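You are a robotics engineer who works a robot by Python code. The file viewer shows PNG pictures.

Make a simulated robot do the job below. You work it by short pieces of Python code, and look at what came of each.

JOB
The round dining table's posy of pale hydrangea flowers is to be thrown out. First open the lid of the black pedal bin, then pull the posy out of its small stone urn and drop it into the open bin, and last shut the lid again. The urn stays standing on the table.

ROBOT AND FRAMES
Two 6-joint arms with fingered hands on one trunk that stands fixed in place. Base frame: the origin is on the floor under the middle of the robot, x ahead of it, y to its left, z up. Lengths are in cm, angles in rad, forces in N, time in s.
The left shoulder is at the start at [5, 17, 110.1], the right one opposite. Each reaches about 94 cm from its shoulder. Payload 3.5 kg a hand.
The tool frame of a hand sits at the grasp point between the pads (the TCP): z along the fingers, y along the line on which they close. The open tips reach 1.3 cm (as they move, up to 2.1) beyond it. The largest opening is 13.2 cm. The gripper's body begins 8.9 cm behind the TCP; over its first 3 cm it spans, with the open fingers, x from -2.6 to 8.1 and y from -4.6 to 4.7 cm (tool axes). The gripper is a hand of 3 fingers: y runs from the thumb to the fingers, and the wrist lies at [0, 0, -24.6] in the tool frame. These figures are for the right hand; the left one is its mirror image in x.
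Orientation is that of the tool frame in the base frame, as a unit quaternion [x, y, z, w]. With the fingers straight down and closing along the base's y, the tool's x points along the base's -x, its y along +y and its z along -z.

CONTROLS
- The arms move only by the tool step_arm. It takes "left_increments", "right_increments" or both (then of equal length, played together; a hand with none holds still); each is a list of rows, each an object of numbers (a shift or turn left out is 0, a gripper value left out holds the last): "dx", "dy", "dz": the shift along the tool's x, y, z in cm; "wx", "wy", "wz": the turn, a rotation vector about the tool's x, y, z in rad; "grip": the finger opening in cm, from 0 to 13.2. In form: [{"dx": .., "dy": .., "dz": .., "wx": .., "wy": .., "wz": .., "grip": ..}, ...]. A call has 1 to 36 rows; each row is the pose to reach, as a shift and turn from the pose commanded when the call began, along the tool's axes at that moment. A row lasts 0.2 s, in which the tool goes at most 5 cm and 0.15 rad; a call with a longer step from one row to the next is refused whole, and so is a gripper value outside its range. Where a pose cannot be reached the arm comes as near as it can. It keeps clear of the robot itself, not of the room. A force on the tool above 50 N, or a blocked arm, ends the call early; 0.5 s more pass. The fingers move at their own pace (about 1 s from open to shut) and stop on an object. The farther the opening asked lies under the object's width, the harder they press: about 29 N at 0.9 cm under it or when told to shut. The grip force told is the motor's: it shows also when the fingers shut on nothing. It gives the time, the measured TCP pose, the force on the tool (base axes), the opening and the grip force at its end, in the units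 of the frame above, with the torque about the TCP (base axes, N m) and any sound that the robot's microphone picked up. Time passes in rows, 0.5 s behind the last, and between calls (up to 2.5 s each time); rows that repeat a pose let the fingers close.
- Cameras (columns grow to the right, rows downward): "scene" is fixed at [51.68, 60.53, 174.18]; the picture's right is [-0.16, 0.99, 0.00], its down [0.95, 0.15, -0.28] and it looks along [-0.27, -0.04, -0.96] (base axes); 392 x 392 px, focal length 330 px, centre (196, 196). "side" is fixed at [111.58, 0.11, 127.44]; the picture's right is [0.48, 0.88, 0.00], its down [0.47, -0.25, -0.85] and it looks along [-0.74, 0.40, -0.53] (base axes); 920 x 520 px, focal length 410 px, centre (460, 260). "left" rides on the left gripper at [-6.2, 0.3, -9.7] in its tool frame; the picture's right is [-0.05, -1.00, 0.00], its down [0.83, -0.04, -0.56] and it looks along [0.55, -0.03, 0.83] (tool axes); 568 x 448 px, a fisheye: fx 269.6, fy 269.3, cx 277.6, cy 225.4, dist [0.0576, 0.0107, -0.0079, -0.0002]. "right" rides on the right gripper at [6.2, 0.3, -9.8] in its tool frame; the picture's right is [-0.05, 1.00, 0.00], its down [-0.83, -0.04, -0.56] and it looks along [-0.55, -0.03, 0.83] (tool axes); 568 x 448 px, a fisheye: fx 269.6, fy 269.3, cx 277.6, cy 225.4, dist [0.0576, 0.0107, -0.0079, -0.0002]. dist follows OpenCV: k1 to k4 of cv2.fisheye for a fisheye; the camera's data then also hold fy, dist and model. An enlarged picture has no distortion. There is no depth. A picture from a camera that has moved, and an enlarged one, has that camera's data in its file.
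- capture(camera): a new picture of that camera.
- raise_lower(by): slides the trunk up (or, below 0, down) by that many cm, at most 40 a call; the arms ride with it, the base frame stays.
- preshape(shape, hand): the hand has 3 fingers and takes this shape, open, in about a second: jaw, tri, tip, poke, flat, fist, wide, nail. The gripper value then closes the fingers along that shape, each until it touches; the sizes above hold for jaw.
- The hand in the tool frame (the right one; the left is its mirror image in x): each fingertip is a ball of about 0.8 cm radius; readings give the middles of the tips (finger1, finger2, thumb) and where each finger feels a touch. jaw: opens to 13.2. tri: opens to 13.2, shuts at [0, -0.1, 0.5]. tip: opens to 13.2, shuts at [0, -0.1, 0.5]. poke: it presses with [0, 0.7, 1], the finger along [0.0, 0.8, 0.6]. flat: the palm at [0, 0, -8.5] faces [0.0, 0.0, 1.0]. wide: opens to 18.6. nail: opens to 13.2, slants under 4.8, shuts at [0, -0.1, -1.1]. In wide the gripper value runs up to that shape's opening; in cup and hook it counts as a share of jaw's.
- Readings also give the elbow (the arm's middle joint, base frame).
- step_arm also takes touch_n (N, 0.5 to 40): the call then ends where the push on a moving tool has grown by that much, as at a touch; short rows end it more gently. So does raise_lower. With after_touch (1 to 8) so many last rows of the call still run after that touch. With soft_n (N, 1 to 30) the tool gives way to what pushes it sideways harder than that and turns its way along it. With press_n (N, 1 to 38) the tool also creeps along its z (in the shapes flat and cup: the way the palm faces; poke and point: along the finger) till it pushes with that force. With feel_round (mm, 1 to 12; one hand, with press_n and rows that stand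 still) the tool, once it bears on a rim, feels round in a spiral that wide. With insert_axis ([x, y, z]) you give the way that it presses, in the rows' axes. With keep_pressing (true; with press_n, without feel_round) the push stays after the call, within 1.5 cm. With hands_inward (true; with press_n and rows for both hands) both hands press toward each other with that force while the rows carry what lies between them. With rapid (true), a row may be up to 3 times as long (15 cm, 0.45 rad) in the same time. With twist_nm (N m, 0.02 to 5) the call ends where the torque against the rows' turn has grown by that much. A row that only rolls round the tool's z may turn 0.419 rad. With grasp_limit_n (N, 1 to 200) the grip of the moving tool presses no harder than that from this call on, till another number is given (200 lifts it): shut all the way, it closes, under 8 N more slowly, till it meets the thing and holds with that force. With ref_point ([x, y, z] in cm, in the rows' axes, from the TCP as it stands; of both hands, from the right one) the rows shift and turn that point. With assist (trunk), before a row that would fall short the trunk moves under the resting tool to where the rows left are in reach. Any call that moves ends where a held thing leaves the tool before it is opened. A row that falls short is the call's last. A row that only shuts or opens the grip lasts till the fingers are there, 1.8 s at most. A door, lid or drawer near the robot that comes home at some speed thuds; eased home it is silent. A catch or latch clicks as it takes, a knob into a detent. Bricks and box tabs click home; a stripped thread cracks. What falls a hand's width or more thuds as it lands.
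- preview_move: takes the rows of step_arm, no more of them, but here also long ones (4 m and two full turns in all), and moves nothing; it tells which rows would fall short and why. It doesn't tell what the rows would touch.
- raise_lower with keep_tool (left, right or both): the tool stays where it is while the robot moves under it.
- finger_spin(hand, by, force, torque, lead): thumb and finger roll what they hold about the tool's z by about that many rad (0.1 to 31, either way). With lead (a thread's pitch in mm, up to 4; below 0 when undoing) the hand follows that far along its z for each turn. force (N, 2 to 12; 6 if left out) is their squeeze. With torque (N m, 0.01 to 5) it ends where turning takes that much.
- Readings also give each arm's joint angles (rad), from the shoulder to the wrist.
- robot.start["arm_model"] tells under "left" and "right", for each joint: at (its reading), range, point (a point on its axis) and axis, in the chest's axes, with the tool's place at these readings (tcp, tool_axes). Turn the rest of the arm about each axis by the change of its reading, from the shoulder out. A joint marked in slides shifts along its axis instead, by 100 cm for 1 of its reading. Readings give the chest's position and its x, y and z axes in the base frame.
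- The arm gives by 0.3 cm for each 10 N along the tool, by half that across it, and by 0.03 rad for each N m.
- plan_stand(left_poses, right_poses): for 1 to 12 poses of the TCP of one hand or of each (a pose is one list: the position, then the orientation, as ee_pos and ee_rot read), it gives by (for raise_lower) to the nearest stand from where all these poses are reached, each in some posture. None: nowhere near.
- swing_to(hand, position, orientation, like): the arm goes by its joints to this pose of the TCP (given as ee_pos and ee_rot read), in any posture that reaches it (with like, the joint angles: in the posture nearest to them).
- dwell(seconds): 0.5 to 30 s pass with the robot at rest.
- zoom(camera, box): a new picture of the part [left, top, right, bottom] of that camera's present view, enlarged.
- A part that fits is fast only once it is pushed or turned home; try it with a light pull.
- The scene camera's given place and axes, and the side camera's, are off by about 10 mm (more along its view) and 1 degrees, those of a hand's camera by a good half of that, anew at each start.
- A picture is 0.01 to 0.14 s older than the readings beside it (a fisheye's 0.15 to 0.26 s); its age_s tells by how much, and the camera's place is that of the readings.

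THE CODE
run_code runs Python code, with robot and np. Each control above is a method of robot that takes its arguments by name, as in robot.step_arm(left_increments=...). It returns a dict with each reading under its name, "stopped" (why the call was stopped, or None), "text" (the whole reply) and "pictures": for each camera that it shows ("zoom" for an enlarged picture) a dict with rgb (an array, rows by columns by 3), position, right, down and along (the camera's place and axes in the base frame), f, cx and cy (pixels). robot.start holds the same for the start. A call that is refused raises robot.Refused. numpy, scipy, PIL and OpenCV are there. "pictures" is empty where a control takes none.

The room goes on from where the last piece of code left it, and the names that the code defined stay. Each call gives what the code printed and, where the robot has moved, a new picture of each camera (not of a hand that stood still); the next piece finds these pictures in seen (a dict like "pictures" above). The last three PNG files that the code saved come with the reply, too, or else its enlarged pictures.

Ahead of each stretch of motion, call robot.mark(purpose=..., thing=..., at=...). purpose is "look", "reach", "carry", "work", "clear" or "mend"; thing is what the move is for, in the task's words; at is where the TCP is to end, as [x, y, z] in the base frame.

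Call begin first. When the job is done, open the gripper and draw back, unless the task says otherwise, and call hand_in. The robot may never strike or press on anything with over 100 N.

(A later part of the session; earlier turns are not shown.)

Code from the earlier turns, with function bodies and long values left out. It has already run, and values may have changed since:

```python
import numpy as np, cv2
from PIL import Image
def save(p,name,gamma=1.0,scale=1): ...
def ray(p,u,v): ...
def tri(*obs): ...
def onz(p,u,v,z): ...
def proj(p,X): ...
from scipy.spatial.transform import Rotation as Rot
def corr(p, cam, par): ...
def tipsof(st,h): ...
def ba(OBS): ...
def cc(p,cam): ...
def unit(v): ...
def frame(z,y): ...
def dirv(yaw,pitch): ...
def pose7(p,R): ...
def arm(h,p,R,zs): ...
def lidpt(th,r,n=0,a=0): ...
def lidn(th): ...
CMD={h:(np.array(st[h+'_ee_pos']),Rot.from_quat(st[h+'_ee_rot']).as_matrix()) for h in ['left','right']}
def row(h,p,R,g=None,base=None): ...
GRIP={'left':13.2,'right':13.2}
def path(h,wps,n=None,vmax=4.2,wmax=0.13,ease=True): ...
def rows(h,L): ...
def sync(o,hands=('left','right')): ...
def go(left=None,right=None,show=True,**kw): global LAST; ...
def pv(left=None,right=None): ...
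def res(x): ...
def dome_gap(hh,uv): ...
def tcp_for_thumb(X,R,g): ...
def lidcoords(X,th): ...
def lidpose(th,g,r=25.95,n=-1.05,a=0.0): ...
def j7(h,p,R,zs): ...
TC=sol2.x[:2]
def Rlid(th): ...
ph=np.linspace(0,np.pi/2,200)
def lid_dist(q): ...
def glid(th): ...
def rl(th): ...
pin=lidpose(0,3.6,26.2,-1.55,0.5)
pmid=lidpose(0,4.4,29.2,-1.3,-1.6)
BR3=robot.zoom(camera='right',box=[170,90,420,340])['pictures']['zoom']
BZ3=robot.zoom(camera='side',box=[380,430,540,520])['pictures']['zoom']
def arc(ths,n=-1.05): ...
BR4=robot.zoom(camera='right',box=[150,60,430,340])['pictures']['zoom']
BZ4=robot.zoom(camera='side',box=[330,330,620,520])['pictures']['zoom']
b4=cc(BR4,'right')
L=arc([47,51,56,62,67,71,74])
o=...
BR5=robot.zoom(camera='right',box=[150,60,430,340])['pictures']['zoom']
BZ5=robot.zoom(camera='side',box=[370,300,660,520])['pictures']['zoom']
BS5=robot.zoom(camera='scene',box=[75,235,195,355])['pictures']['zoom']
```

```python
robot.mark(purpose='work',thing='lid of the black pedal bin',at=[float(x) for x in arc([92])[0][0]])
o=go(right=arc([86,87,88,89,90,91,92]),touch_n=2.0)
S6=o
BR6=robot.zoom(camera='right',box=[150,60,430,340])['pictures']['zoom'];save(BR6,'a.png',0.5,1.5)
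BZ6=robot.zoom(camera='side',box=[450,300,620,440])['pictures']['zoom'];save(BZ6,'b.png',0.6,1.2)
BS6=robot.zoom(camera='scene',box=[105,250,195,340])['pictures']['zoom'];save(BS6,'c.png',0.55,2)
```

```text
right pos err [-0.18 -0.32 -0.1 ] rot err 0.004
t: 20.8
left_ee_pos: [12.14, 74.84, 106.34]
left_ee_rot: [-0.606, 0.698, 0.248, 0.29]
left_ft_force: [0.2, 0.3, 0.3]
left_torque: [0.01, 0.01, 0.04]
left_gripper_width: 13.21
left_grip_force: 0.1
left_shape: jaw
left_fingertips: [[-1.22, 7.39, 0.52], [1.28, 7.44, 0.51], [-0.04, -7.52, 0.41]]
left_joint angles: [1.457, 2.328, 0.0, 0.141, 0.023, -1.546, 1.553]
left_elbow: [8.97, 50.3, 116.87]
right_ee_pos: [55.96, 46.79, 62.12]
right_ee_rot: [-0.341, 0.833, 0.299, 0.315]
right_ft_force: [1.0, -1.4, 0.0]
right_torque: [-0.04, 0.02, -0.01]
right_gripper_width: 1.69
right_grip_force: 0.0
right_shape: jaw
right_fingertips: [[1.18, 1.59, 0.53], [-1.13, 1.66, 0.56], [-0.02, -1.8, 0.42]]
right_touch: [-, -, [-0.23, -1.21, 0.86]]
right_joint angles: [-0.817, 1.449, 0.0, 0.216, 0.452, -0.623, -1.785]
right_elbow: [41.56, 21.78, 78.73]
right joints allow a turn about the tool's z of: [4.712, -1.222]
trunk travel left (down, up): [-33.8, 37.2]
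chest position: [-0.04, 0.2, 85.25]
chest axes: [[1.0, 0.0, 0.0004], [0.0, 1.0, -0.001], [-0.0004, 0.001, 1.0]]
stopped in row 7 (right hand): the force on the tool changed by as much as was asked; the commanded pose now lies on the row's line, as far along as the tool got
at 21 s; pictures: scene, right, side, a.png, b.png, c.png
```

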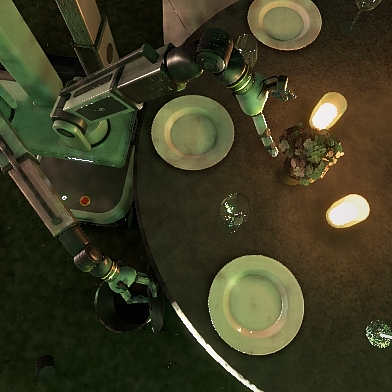

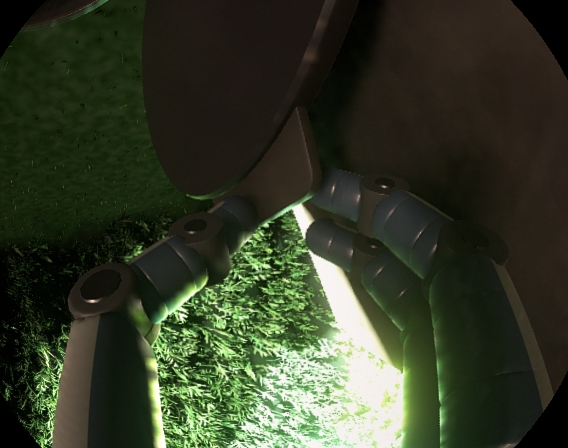

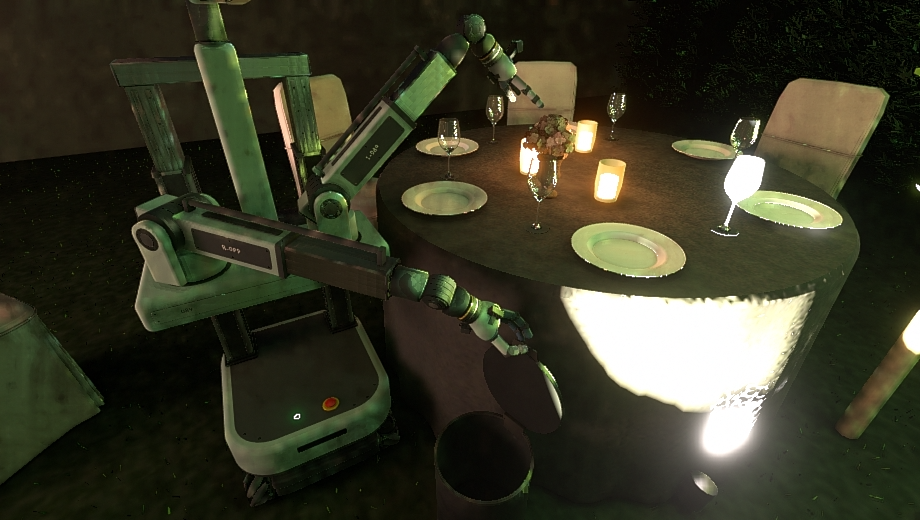

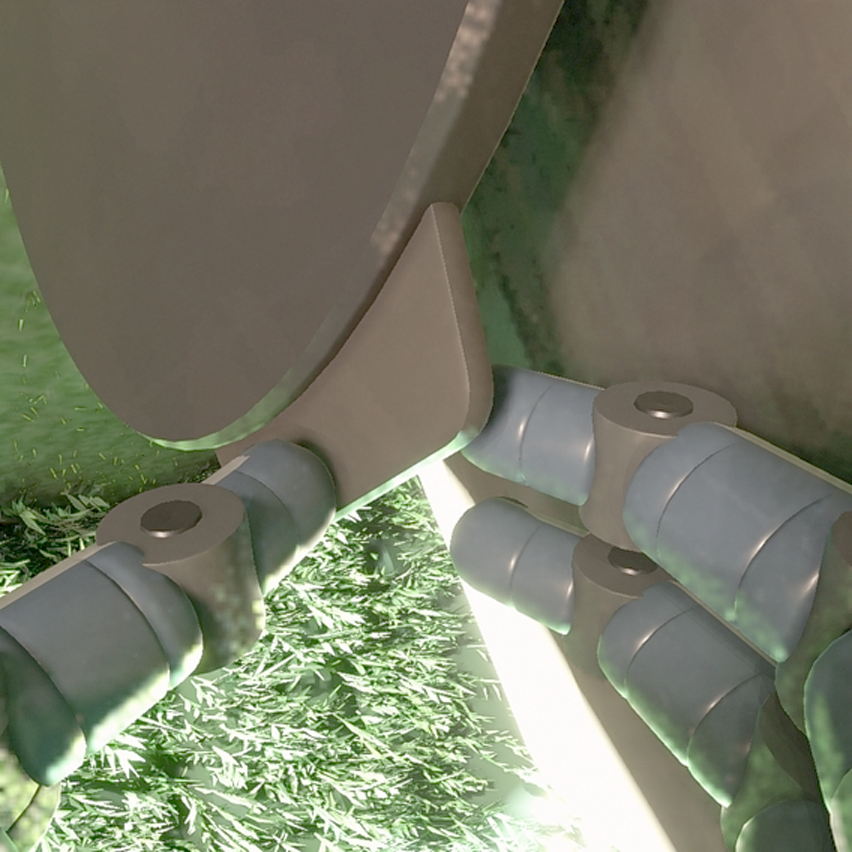

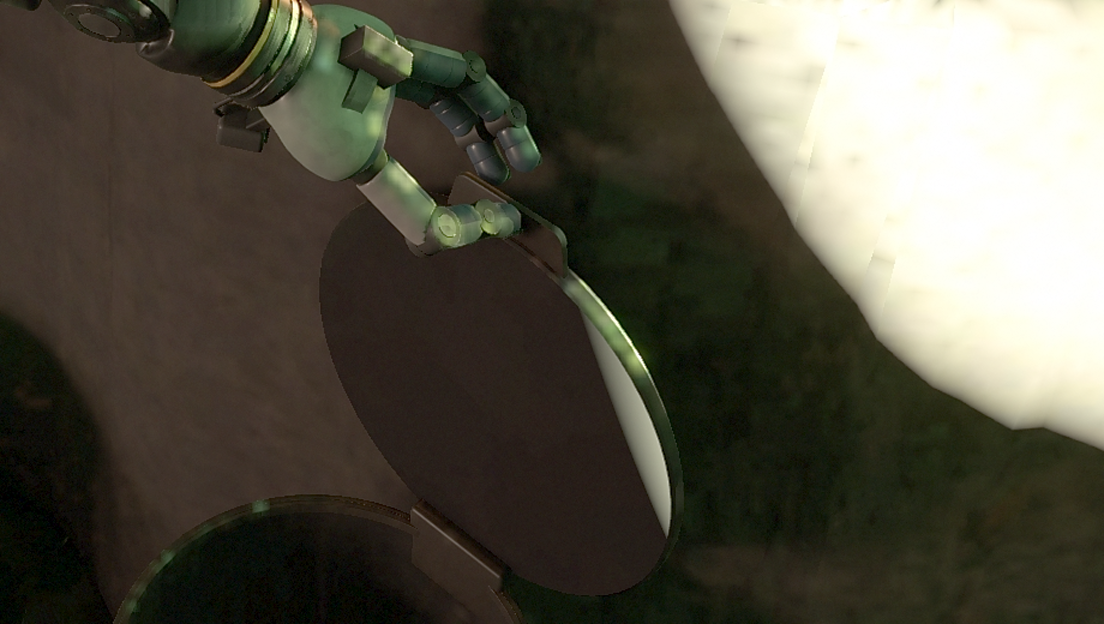

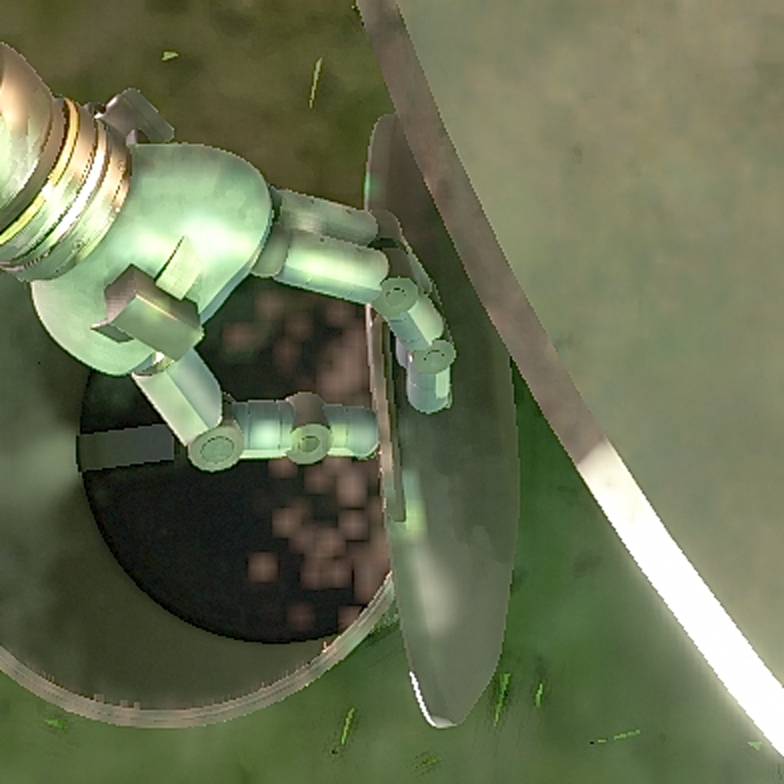

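```python
p0,R0=CMD['right'];GRIP['right']=1.7
print(lidcoords(tipsof(S6,'right')[2],90),lidcoords(tipsof(S6,'right')[0],90))
OPENPOSE=(p0.copy(),R0.copy())
p1=p0-0.7*R0[:,1]+[0,0,0.7]
robot.mark(purpose='clear',thing='lid of the black pedal bin',at=[float(x) for x in p1])
o=go(right=path('right',[(p1,R0,3.3)],n=3));S7=o
BR7=robot.zoom(camera='right',box=[150,60,430,340])['pictures']['zoom'];save(BR7,'a.png',0.5,1.2)
BS7=robot.zoom(camera='scene',box=[105,250,195,340])['pictures']['zoom'];save(BS7,'c.png',0.55,2)
```

```text
[25.763  0.291 -0.465] [25.78  -2.329  2.   ]
right pos err [ 0.15 -0.04 -0.  ] rot err 0.0
t: 22.4
left_ee_pos: [12.15, 74.84, 106.33]
left_ee_rot: [-0.606, 0.698, 0.248, 0.289]
left_ft_force: [1.0, 1.6, -0.1]
left_torque: [0.0, 0.0, 0.02]
left_gripper_width: 13.21
left_grip_force: 0.1
left_shape: jaw
left_fingertips: [[-1.22, 7.39, 0.52], [1.28, 7.44, 0.51], [-0.04, -7.52, 0.41]]
left_joint angles: [1.457, 2.328, 0.0, 0.141, 0.023, -1.546, 1.553]
left_elbow: [8.97, 50.3, 116.87]
right_ee_pos: [56.64, 46.34, 62.62]
right_ee_rot: [-0.341, 0.833, 0.299, 0.315]
right_ft_force: [0.3, -0.2, 0.1]
right_torque: [-0.01, 0.06, -0.01]
right_gripper_width: 3.24
right_grip_force: 0.1
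right_shape: jaw
right_fingertips: [[1.19, 2.41, 0.59], [-1.19, 2.41, 0.55], [0.03, -2.59, 0.33]]
right_joint angles: [-0.806, 1.456, 0.0, 0.216, 0.463, -0.635, -1.798]
right_elbow: [41.87, 21.53, 79.03]
right joints allow a turn about the tool's z of: [4.712, -1.222]
trunk travel left (down, up): [-33.8, 37.2]
chest position: [-0.04, 0.21, 85.25]
chest axes: [[1.0, 0.0, 0.0004], [0.0, 1.0, -0.0011], [-0.0004, 0.0011, 1.0]]
at 22 s; pictures: scene, right, side, a.png, c.png
```

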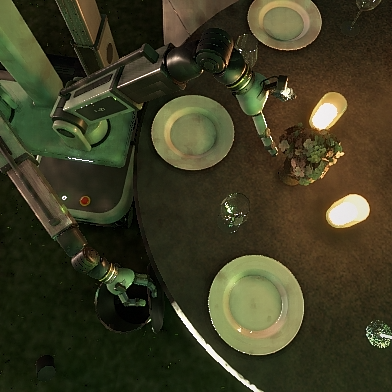

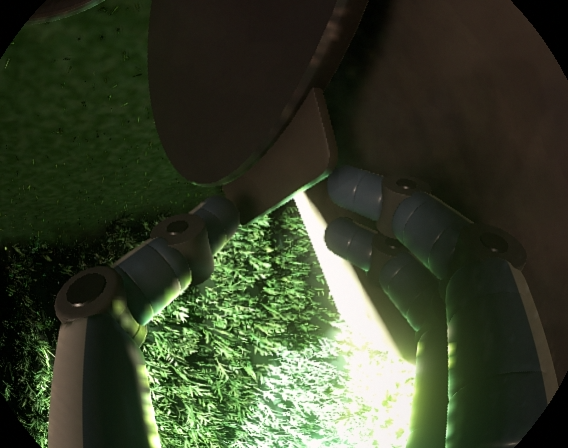

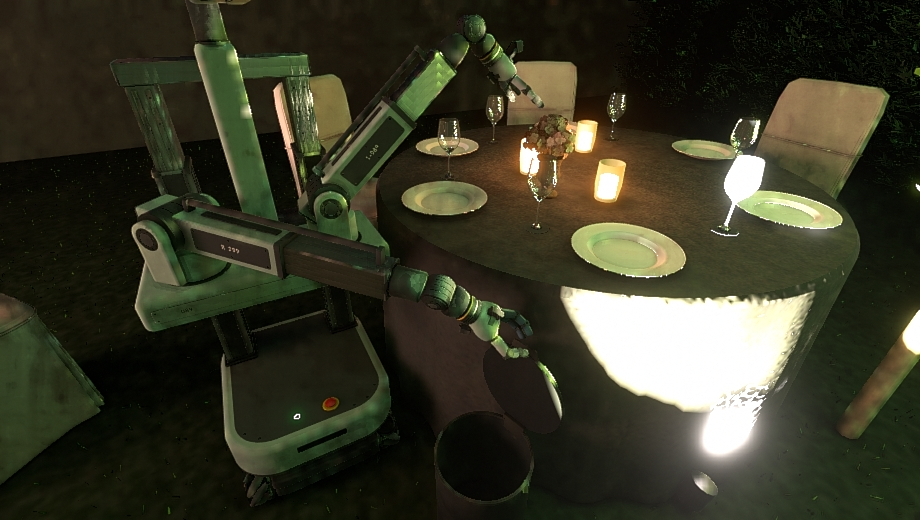

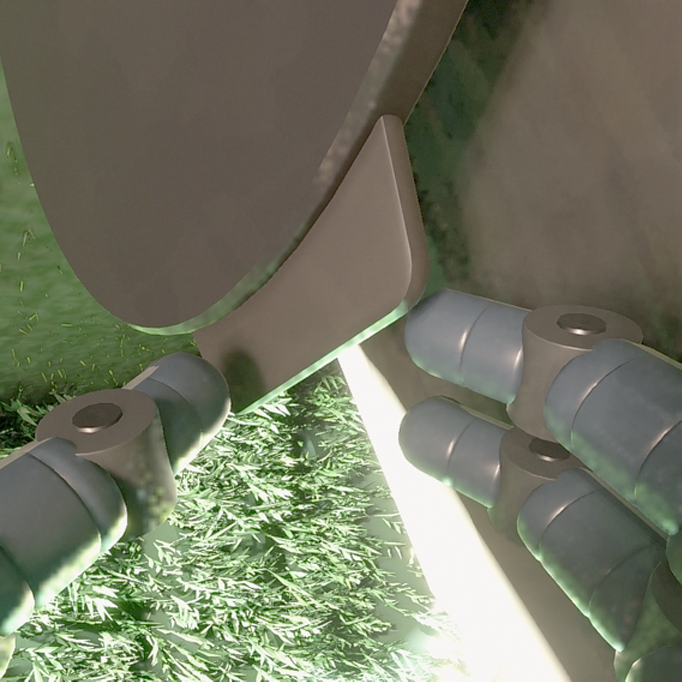

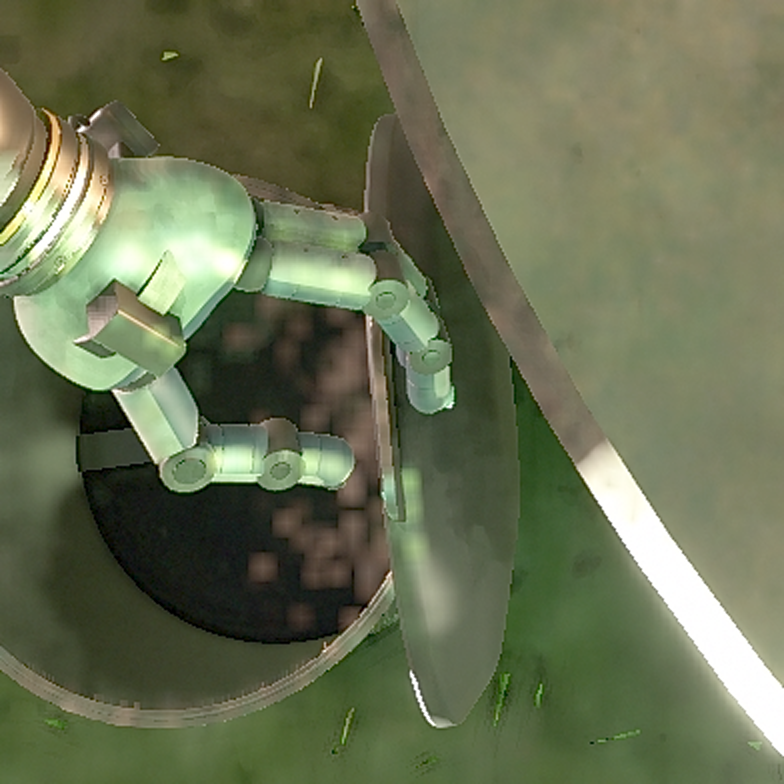

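```python
PS=robot.zoom(camera='side',box=[490,105,612,174])['pictures']['zoom']
PC=robot.zoom(camera='scene',box=[275,118,351,194])['pictures']['zoom']
PLz=robot.zoom(camera='left',box=[160,40,370,250])['pictures']['zoom']
save(PS,'a.png',0.55,1.3);save(PC,'b.png',0.6,2.3);save(PLz,'c.png',0.6,1.6)
```

```text
at 22 s; pictures: a.png, b.png, c.png
```

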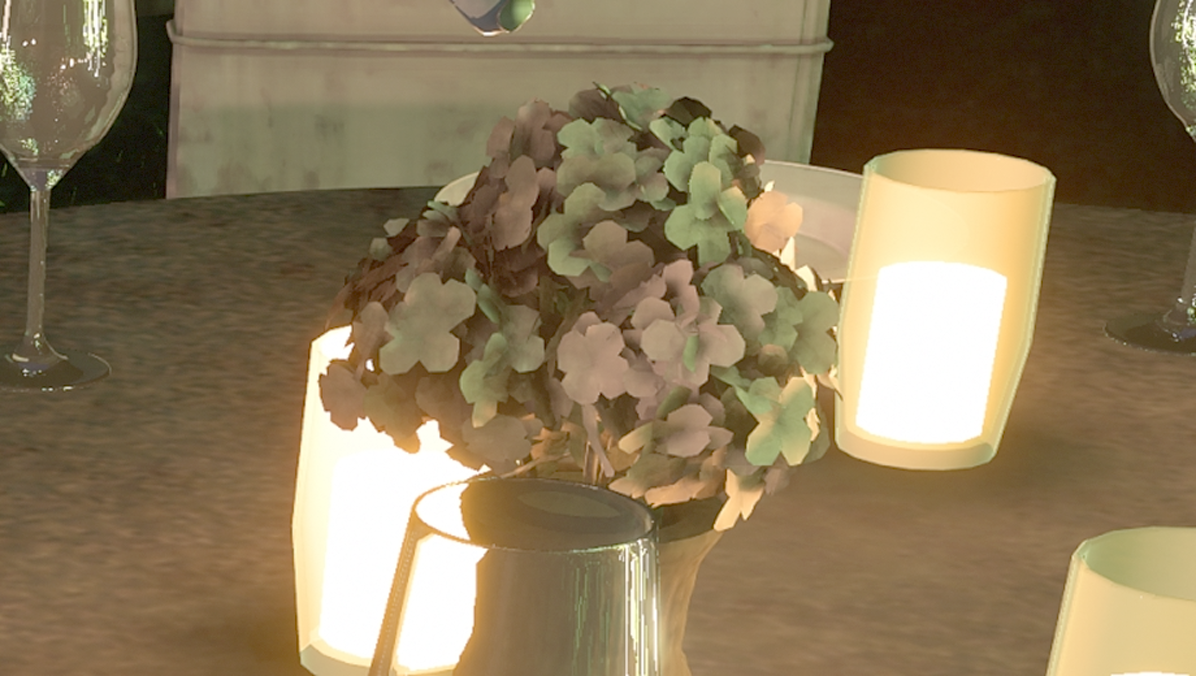

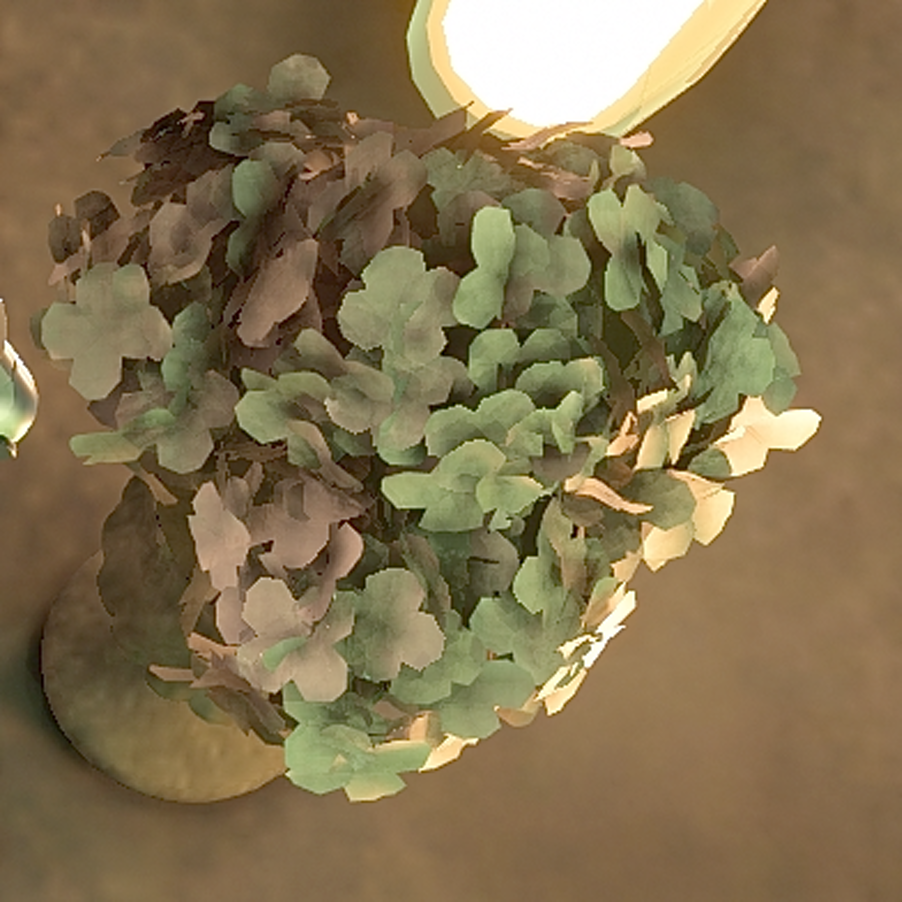

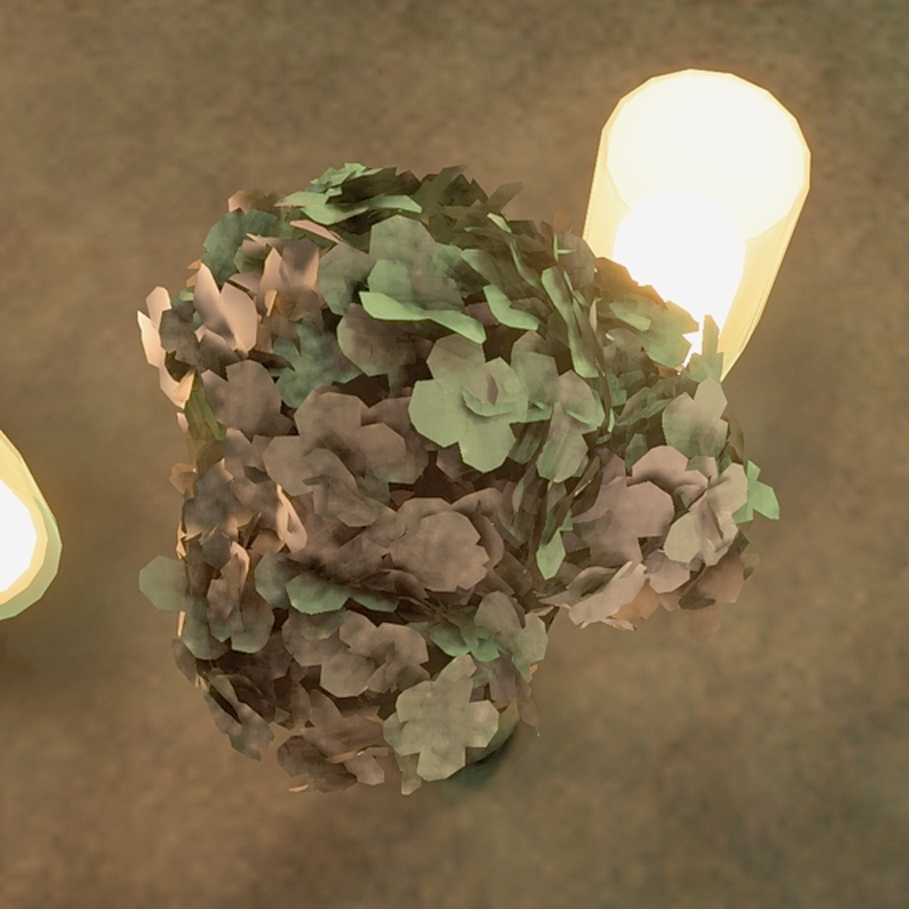

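```python
ps,pc,pl=cc(PS,'side'),cc(PC,'scene'),cc(PLz,'left')
print('flowerA',tri((ps,428/1.3,325/1.3),(pc,105/2.3,325/2.3),(pl,441/1.6,718/1.6)))
print('flowerB',tri((ps,780/1.3,422/1.3),(pc,352/2.3,765/2.3),(pl,758/1.6,497/1.6)))
print('flowerTop',tri((ps,600/1.3,157/1.3),(pc,397/2.3,303/2.3),(pl,466/1.6,402/1.6)))
print('flowerL',tri((ps,395/1.3,232/1.3),(pc,297/2.3,80/2.3),(pl,162/1.6,583/1.6)))
polyS=np.array([(320,385),(345,290),(400,230),(460,200),(495,130),(540,100),(620,85),(700,100),(760,150),(800,215),(838,310),(830,440),(770,495),(720,520),(620,490),(480,470),(400,440),(335,420)])/1.3
polyC=np.array([(35,325),(55,220),(140,130),(230,95),(330,100),(480,115),(620,135),(710,200),(775,270),(800,370),(790,440),(720,530),(620,620),(550,705),(440,765),(360,798),(290,770),(190,700),(185,600),(190,490),(90,450)])/2.3
polyL=np.array([(145,320),(200,250),(240,195),(350,165),(460,170),(560,225),(660,295),(720,370),(760,480),(750,590),(700,615),(590,625),(545,620),(535,720),(440,780),(310,790),(220,730),(175,650),(175,500),(175,400)])/1.6
gx,gy,gz=np.meshgrid(np.arange(0,28,.25),np.arange(72,98,.25),np.arange(88,106,.25),indexing='ij');V=np.stack([gx,gy,gz],-1).reshape(-1,3)
ok=np.ones(len(V),bool)
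for p,poly in [(ps,polyS),(pc,polyC),(pl,polyL)]:
    m=np.zeros(p['rgb'].shape[:2],np.uint8);cv2.fillPoly(m,[poly.round().astype(np.int32)],1)
    uv=proj(p,V).round().astype(int);ins=(uv[:,0]>=0)&(uv[:,1]>=0)&(uv[:,0]<m.shape[1])&(uv[:,1]<m.shape[0])
    k=np.zeros(len(V),bool);k[ins]=m[uv[ins,1],uv[ins,0]]>0;ok&=k
VH=V[ok];print(VH.min(0),VH.max(0),VH.mean(0))
img=np.zeros((2*390,3*420,3),np.uint8)
for i,z in enumerate([91,93,95,97,99,100.5]):
    ox,oy=(i%3)*420,(i//3)*390
    for q in VH[np.abs(VH[:,2]-z)<.1]:cv2.circle(img,(int(ox+q[0]*15),int(oy+390-(q[1]-72)*15)),2,(100,200,100),-1)
    for x in range(0,28,5):cv2.line(img,(ox+x*15,oy),(ox+x*15,oy+390),(90,90,90));cv2.putText(img,str(x),(ox+x*15,oy+385),0,.4,(255,255,255))
    for y in range(75,98,5):cv2.line(img,(ox,oy+390-(y-72)*15),(ox+420,oy+390-(y-72)*15),(90,90,90));cv2.putText(img,str(y),(ox,oy+390-(y-72)*15),0,.4,(255,255,255))
    cv2.putText(img,'z=%g'%z,(ox+200,oy+20),0,.6,(255,255,0))
Image.fromarray(img).save('hull.png')
print('urn foot',onz(pc,195/2.3,655/2.3,76.5), 'plug',onz(ps,555/1.3,504/1.3,88.5))
```

```text
flowerA (array([12.17, 78.56, 94.81]), [0.15, 0.44, 0.35])
flowerB (array([21.26, 84.84, 93.33]), [0.26, 0.16, 0.11])
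flowerTop (array([13.25, 83.53, 99.68]), [0.25, 0.5, 0.39])
flowerL (array([ 6.09, 81.91, 96.01]), [0.05, 0.38, 0.41])
[ 3.75 77.   88.  ] [ 21.5   96.25 102.75] [12.095 85.998 93.996]
urn foot [12.37 85.46 76.5 ] plug [12.42 84.38 88.5 ]
at 22 s; pictures: hull.png
```

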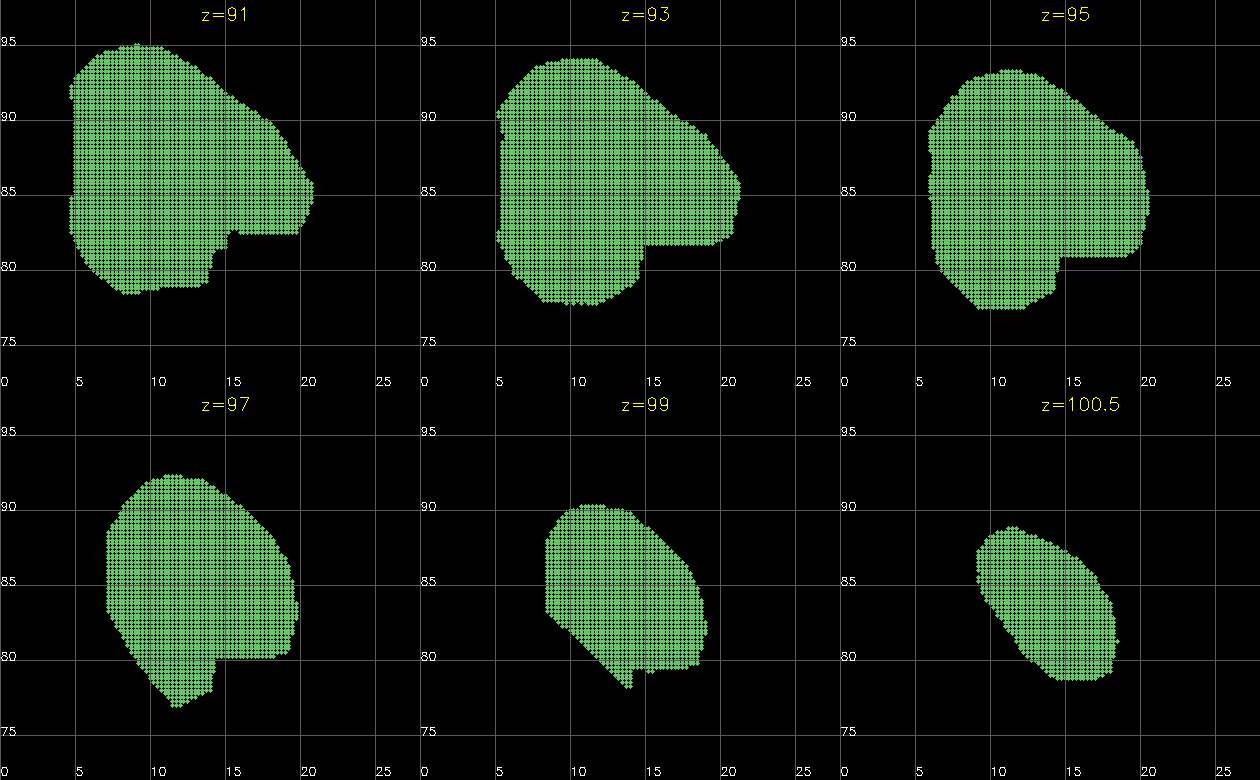

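```python
GP=np.array([13.1,85.3,92.7]);RG=frame(dirv(90,45),[-1,0,0])
robot.mark(purpose='reach',thing='posy of hydrangea flowers',at=[float(x) for x in GP])
o=robot.preshape(shape='wide',hand='left');print(o['left_gripper_width'],o['left_fingertips']);GRIP['left']=18.6
p0,R0=CMD['right'];RELPOSE=(p0.copy(),R0.copy())
PARK=np.array([58.,13,68])
wr=[(p0+[0.1,-0.4,2.8],R0,3.3),(p0+[0.5,-6,5.2],R0,3.3),(PARK,R0,3.3)]
wl=[(GP-5.5*RG[:,2],RG,18.6)]
n=len(path('right',wr,vmax=3.6));Lr=path('right',wr,n);Ll=path('left',wl,n)
for a,b in zip(Ll,Lr):print(a[0].round(1),b[0].round(1),lidcoords(b[0]+b[1]@[1.2,2.4,.6],90).round(1))
pv(Ll,Lr)
```

```text
18.56 [[-1.23, 10.2, -1.19], [1.21, 10.21, -1.23], [-0.02, -10.07, -1.51]]
[ 12.2  75.  106.1] [56.5 46.3 63.8] [27.6 -2.3  2.1]
[ 12.3  75.4 105.5] [56.6 45.8 65.8] [29.6 -2.4  1.5]
[ 12.4  76.  104.6] [56.8 43.  67.3] [31.2 -3.  -1.2]
[ 12.4  76.6 103.7] [57.1 39.3 68. ] [31.8 -3.9 -4.9]
[ 12.5  77.2 102.8] [57.3 35.6 68.4] [32.2 -4.7 -8.4]
[ 12.6  77.8 101.9] [57.4 32.1 68.6] [ 32.4  -5.5 -11.9]
[ 12.7  78.4 101. ] [57.6 28.7 68.7] [ 32.5  -6.4 -15.1]
[ 12.8  79.  100.1] [57.7 25.4 68.7] [ 32.5  -7.2 -18.3]
[12.9 79.6 99.3] [57.8 22.2 68.6] [ 32.4  -8.  -21.4]
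[12.9 80.2 98.4] [57.9 19.1 68.4] [ 32.3  -8.8 -24.4]
[13.  80.8 97.5] [57.9 16.  68.2] [ 32.1  -9.6 -27.4]
[13.1 81.2 96.9] [58.  14.  68.1] [ 31.9 -10.2 -29.3]
[13.1 81.4 96.6] [58. 13. 68.] [ 31.8 -10.4 -30.3]
every row is in reach
left fingertips at the last pose, as now bent (base frame): [[2.8, 81.4, 98.3], [2.8, 79.7, 96.6], [23.1, 80.3, 97.6]]
right fingertips at the last pose, as now bent (base frame): [[55.9, 14.3, 67.5], [57.2, 15.2, 69.2], [60.3, 11.7, 67.0]]
at 23 s; pictures: scene, left, side
```

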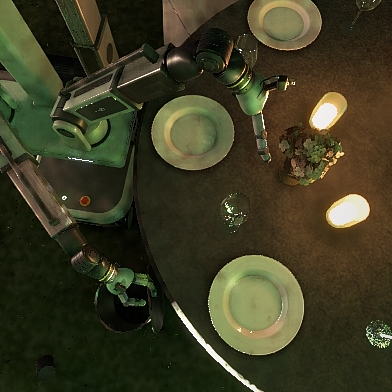

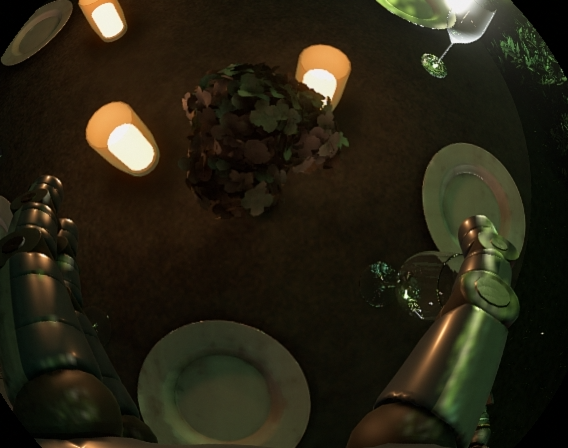

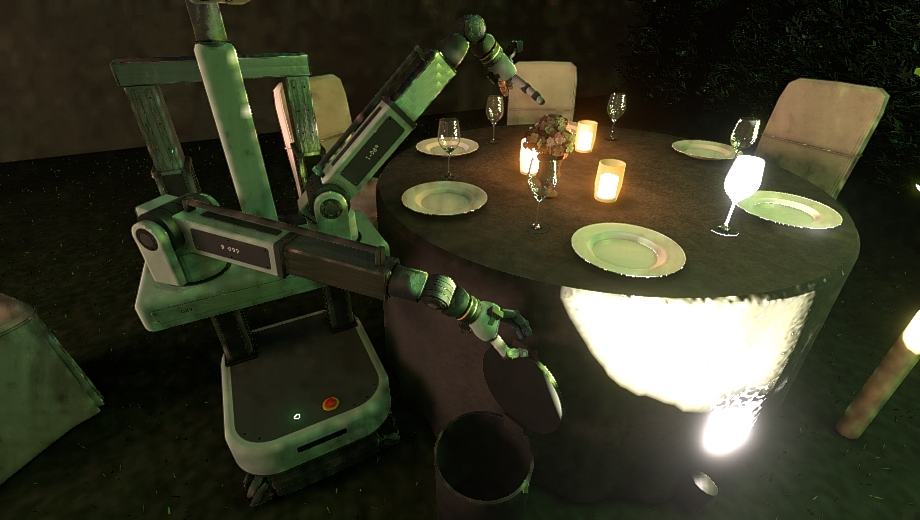

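```python
robot.mark(purpose='reach',thing='posy of hydrangea flowers',at=[float(x) for x in GP])
o=go(Ll,Lr);S8=o
PS8=robot.zoom(camera='side',box=[480,75,630,185])['pictures']['zoom']
PC8=robot.zoom(camera='scene',box=[250,85,360,195])['pictures']['zoom']
save(PS8,'a.png',0.55,1.2);save(PC8,'b.png',0.6,2.2);save(robot.capture(camera='left')['pictures']['left'],'c.png',0.55,1.6)
```

```text
left pos err [-0.02 -0.05  0.08] rot err 0.004
right pos err [ 0.19 -0.05  0.07] rot err 0.005
t: 26.6
left_ee_pos: [13.08, 81.36, 96.67]
left_ee_rot: [-0.653, 0.654, 0.269, 0.272]
left_ft_force: [-0.1, -0.5, -0.1]
left_torque: [0.02, -0.02, -0.03]
left_gripper_width: 18.57
left_grip_force: 0.1
left_shape: wide
left_fingertips: [[-1.16, 10.23, -1.21], [1.11, 10.34, -1.36], [-0.06, -10.22, -1.58]]
left_joint angles: [1.403, 2.115, 0.0, 0.136, -0.12, -1.337, 1.717]
left_elbow: [11.49, 55.54, 109.12]
right_ee_pos: [58.19, 12.95, 68.07]
right_ee_rot: [-0.342, 0.832, 0.301, 0.316]
right_ft_force: [0.5, 0.1, 0.7]
right_torque: [0.0, 0.03, -0.05]
right_gripper_width: 3.24
right_grip_force: 0.1
right_shape: jaw
right_fingertips: [[1.19, 2.41, 0.59], [-1.19, 2.41, 0.55], [0.03, -2.59, 0.33]]
right_joint angles: [-0.265, 1.527, 0.0, 0.051, 0.792, -1.019, -2.334]
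right_elbow: [40.66, -7.16, 83.95]
left joints allow a turn about the tool's z of: [4.712, -1.222]
right joints allow a turn about the tool's z of: [5.236, -0.698]
trunk travel left (down, up): [-33.8, 37.2]
chest position: [-0.04, 0.18, 85.25]
chest axes: [[1.0, 0.0, 0.0003], [0.0, 1.0, -0.0007], [-0.0003, 0.0007, 1.0]]
at 27 s; pictures: scene, right, left, side, a.png, b.png, c.png
```

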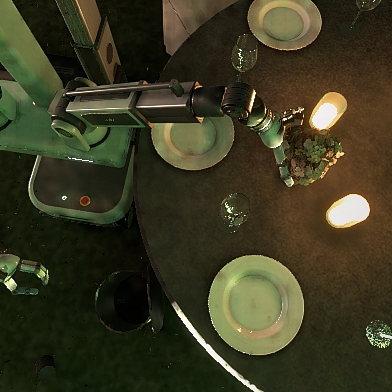

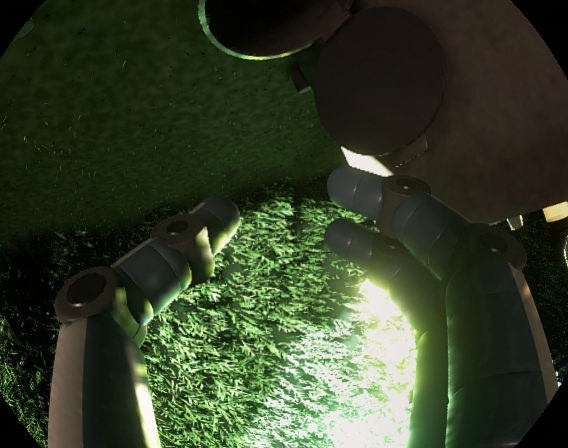

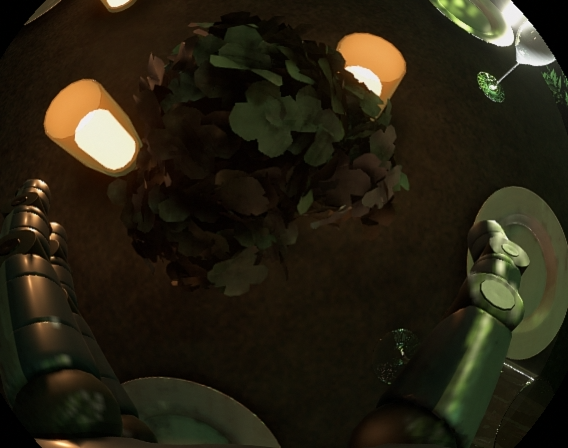

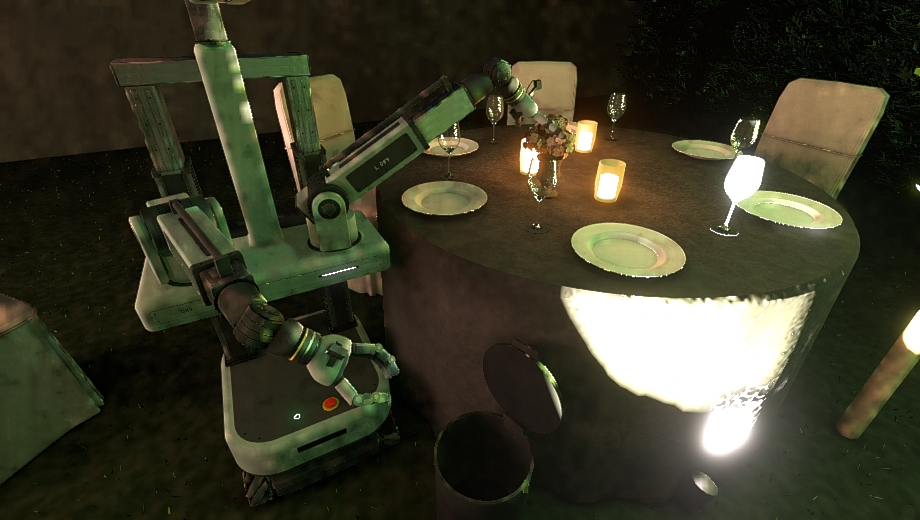

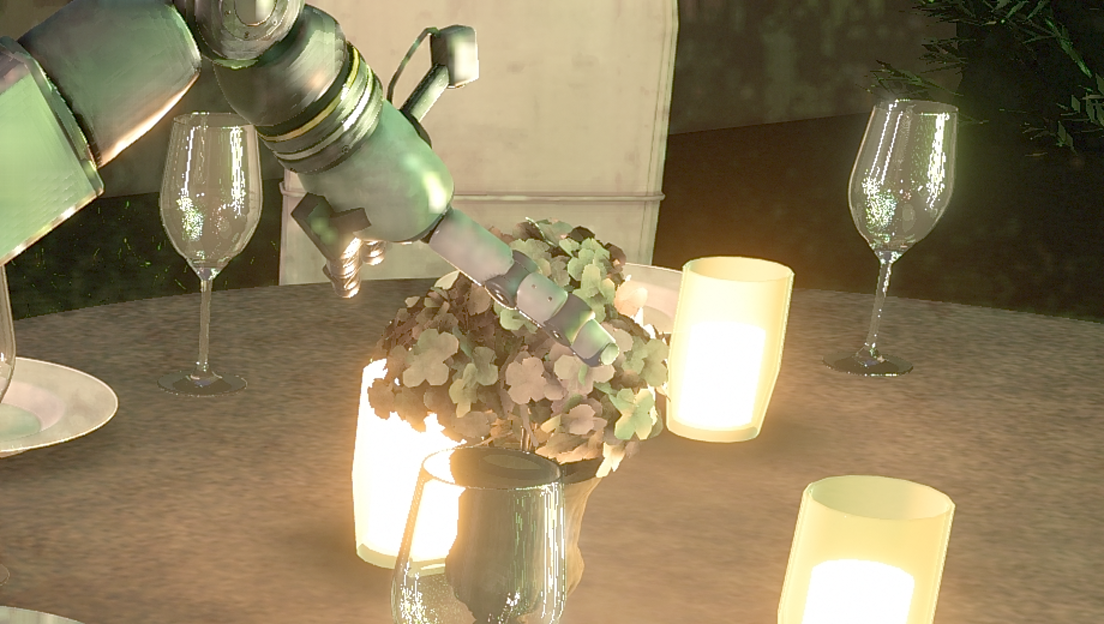

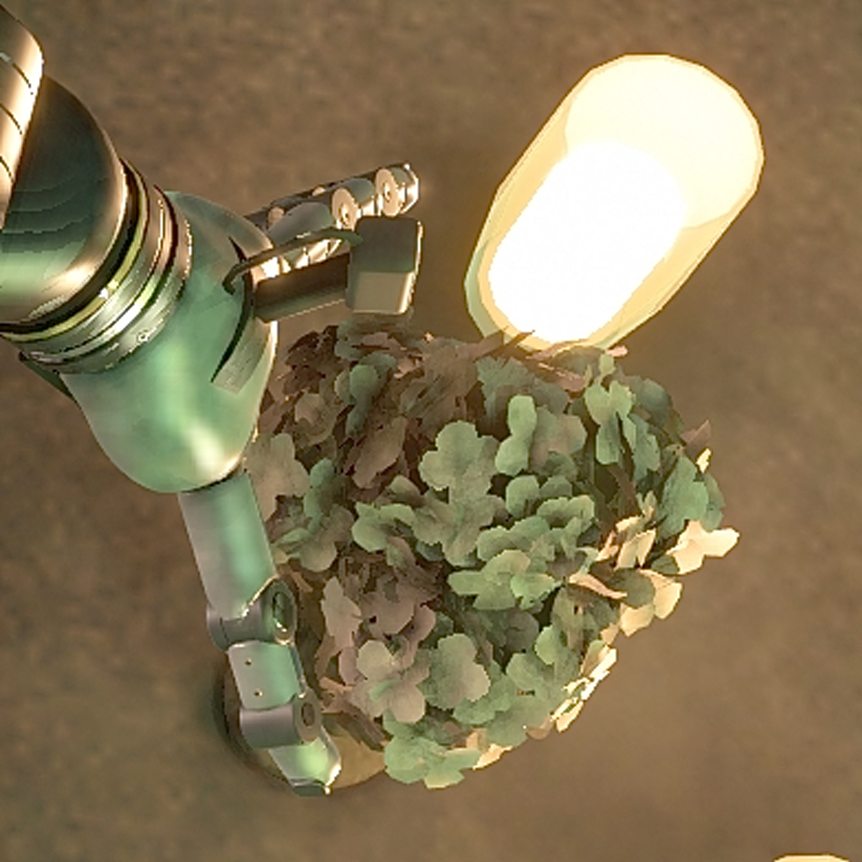

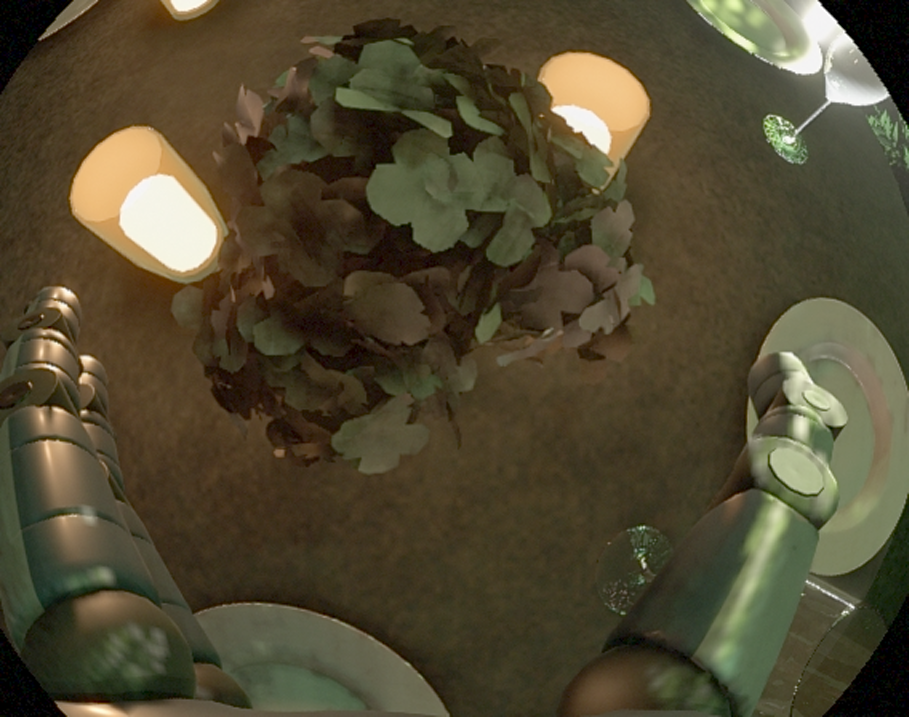

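```python
robot.mark(purpose='reach',thing='posy of hydrangea flowers',at=[float(x) for x in GP])
o=go(left=path('left',[(GP,RG,18.6)],vmax=0.9),touch_n=2.0,show=False)
print(o['stopped'],o['left_ee_pos'],o['left_ft_force'],o.get('left_touch'))
if not o['stopped']:
    o=go(left=[(GP,RG,g) for g in [17.5,16.5,15.5,14.5,13.5,12.5]],grasp_limit_n=7)
S9=o
PS9=robot.zoom(camera='side',box=[480,95,630,205])['pictures']['zoom']
PC9=robot.zoom(camera='scene',box=[250,95,360,205])['pictures']['zoom']
save(PS9,'a.png',0.55,1.2);save(PC9,'b.png',0.6,2.2);save(robot.capture(camera='left')['pictures']['left'],'c.png',0.55,1.6)
```

```text
left pos err [-0.18 -0.06 -0.01] rot err 0.004
None [12.92, 85.24, 92.69] [-0.5, -0.3, 0.5] None
left pos err [-0.03 -0.12  0.06] rot err 0.004
t: 31.8
left_ee_pos: [13.07, 85.18, 92.76]
left_ee_rot: [-0.653, 0.654, 0.269, 0.271]
left_ft_force: [0.9, -0.3, 3.3]
left_mean force: [0.42, -0.17, 1.25]
left_torque: [-0.03, 0.0, 0.02]
left_gripper_width: 15.58
left_grip_force: 7.2
left_shape: wide
left_fingertips: [[-1.24, 8.06, 0.05], [1.23, 8.64, -0.22], [0.07, -8.51, -0.15]]
left_touch: [-, [1.2, 6.6, -3.78], [0.09, -7.78, -0.39]]
left_joint angles: [1.414, 2.023, 0.0, 0.152, -0.113, -1.246, 1.717]
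left_elbow: [11.61, 58.52, 106.19]
right_ee_pos: [58.2, 12.95, 68.06]
right_ee_rot: [-0.341, 0.834, 0.3, 0.315]
right_ft_force: [-0.1, -0.2, 0.0]
right_mean force: [0.24, -0.04, 0.11]
right_torque: [0.02, 0.03, 0.0]
right_gripper_width: 3.24
right_grip_force: 0.0
right_shape: jaw
right_fingertips: [[1.19, 2.41, 0.59], [-1.19, 2.41, 0.55], [0.03, -2.59, 0.33]]
right_joint angles: [-0.267, 1.527, 0.0, 0.051, 0.792, -1.019, -2.334]
right_elbow: [40.66, -7.16, 83.95]
left joints allow a turn about the tool's z of: [4.712, -1.222]
trunk travel left (down, up): [-33.8, 37.2]
chest position: [-0.03, 0.16, 85.25]
chest axes: [[1.0, 0.0, 0.0003], [0.0, 1.0, -0.0005], [-0.0003, 0.0005, 1.0]]
at 32 s; pictures: scene, left, side, a.png, b.png, c.png
```

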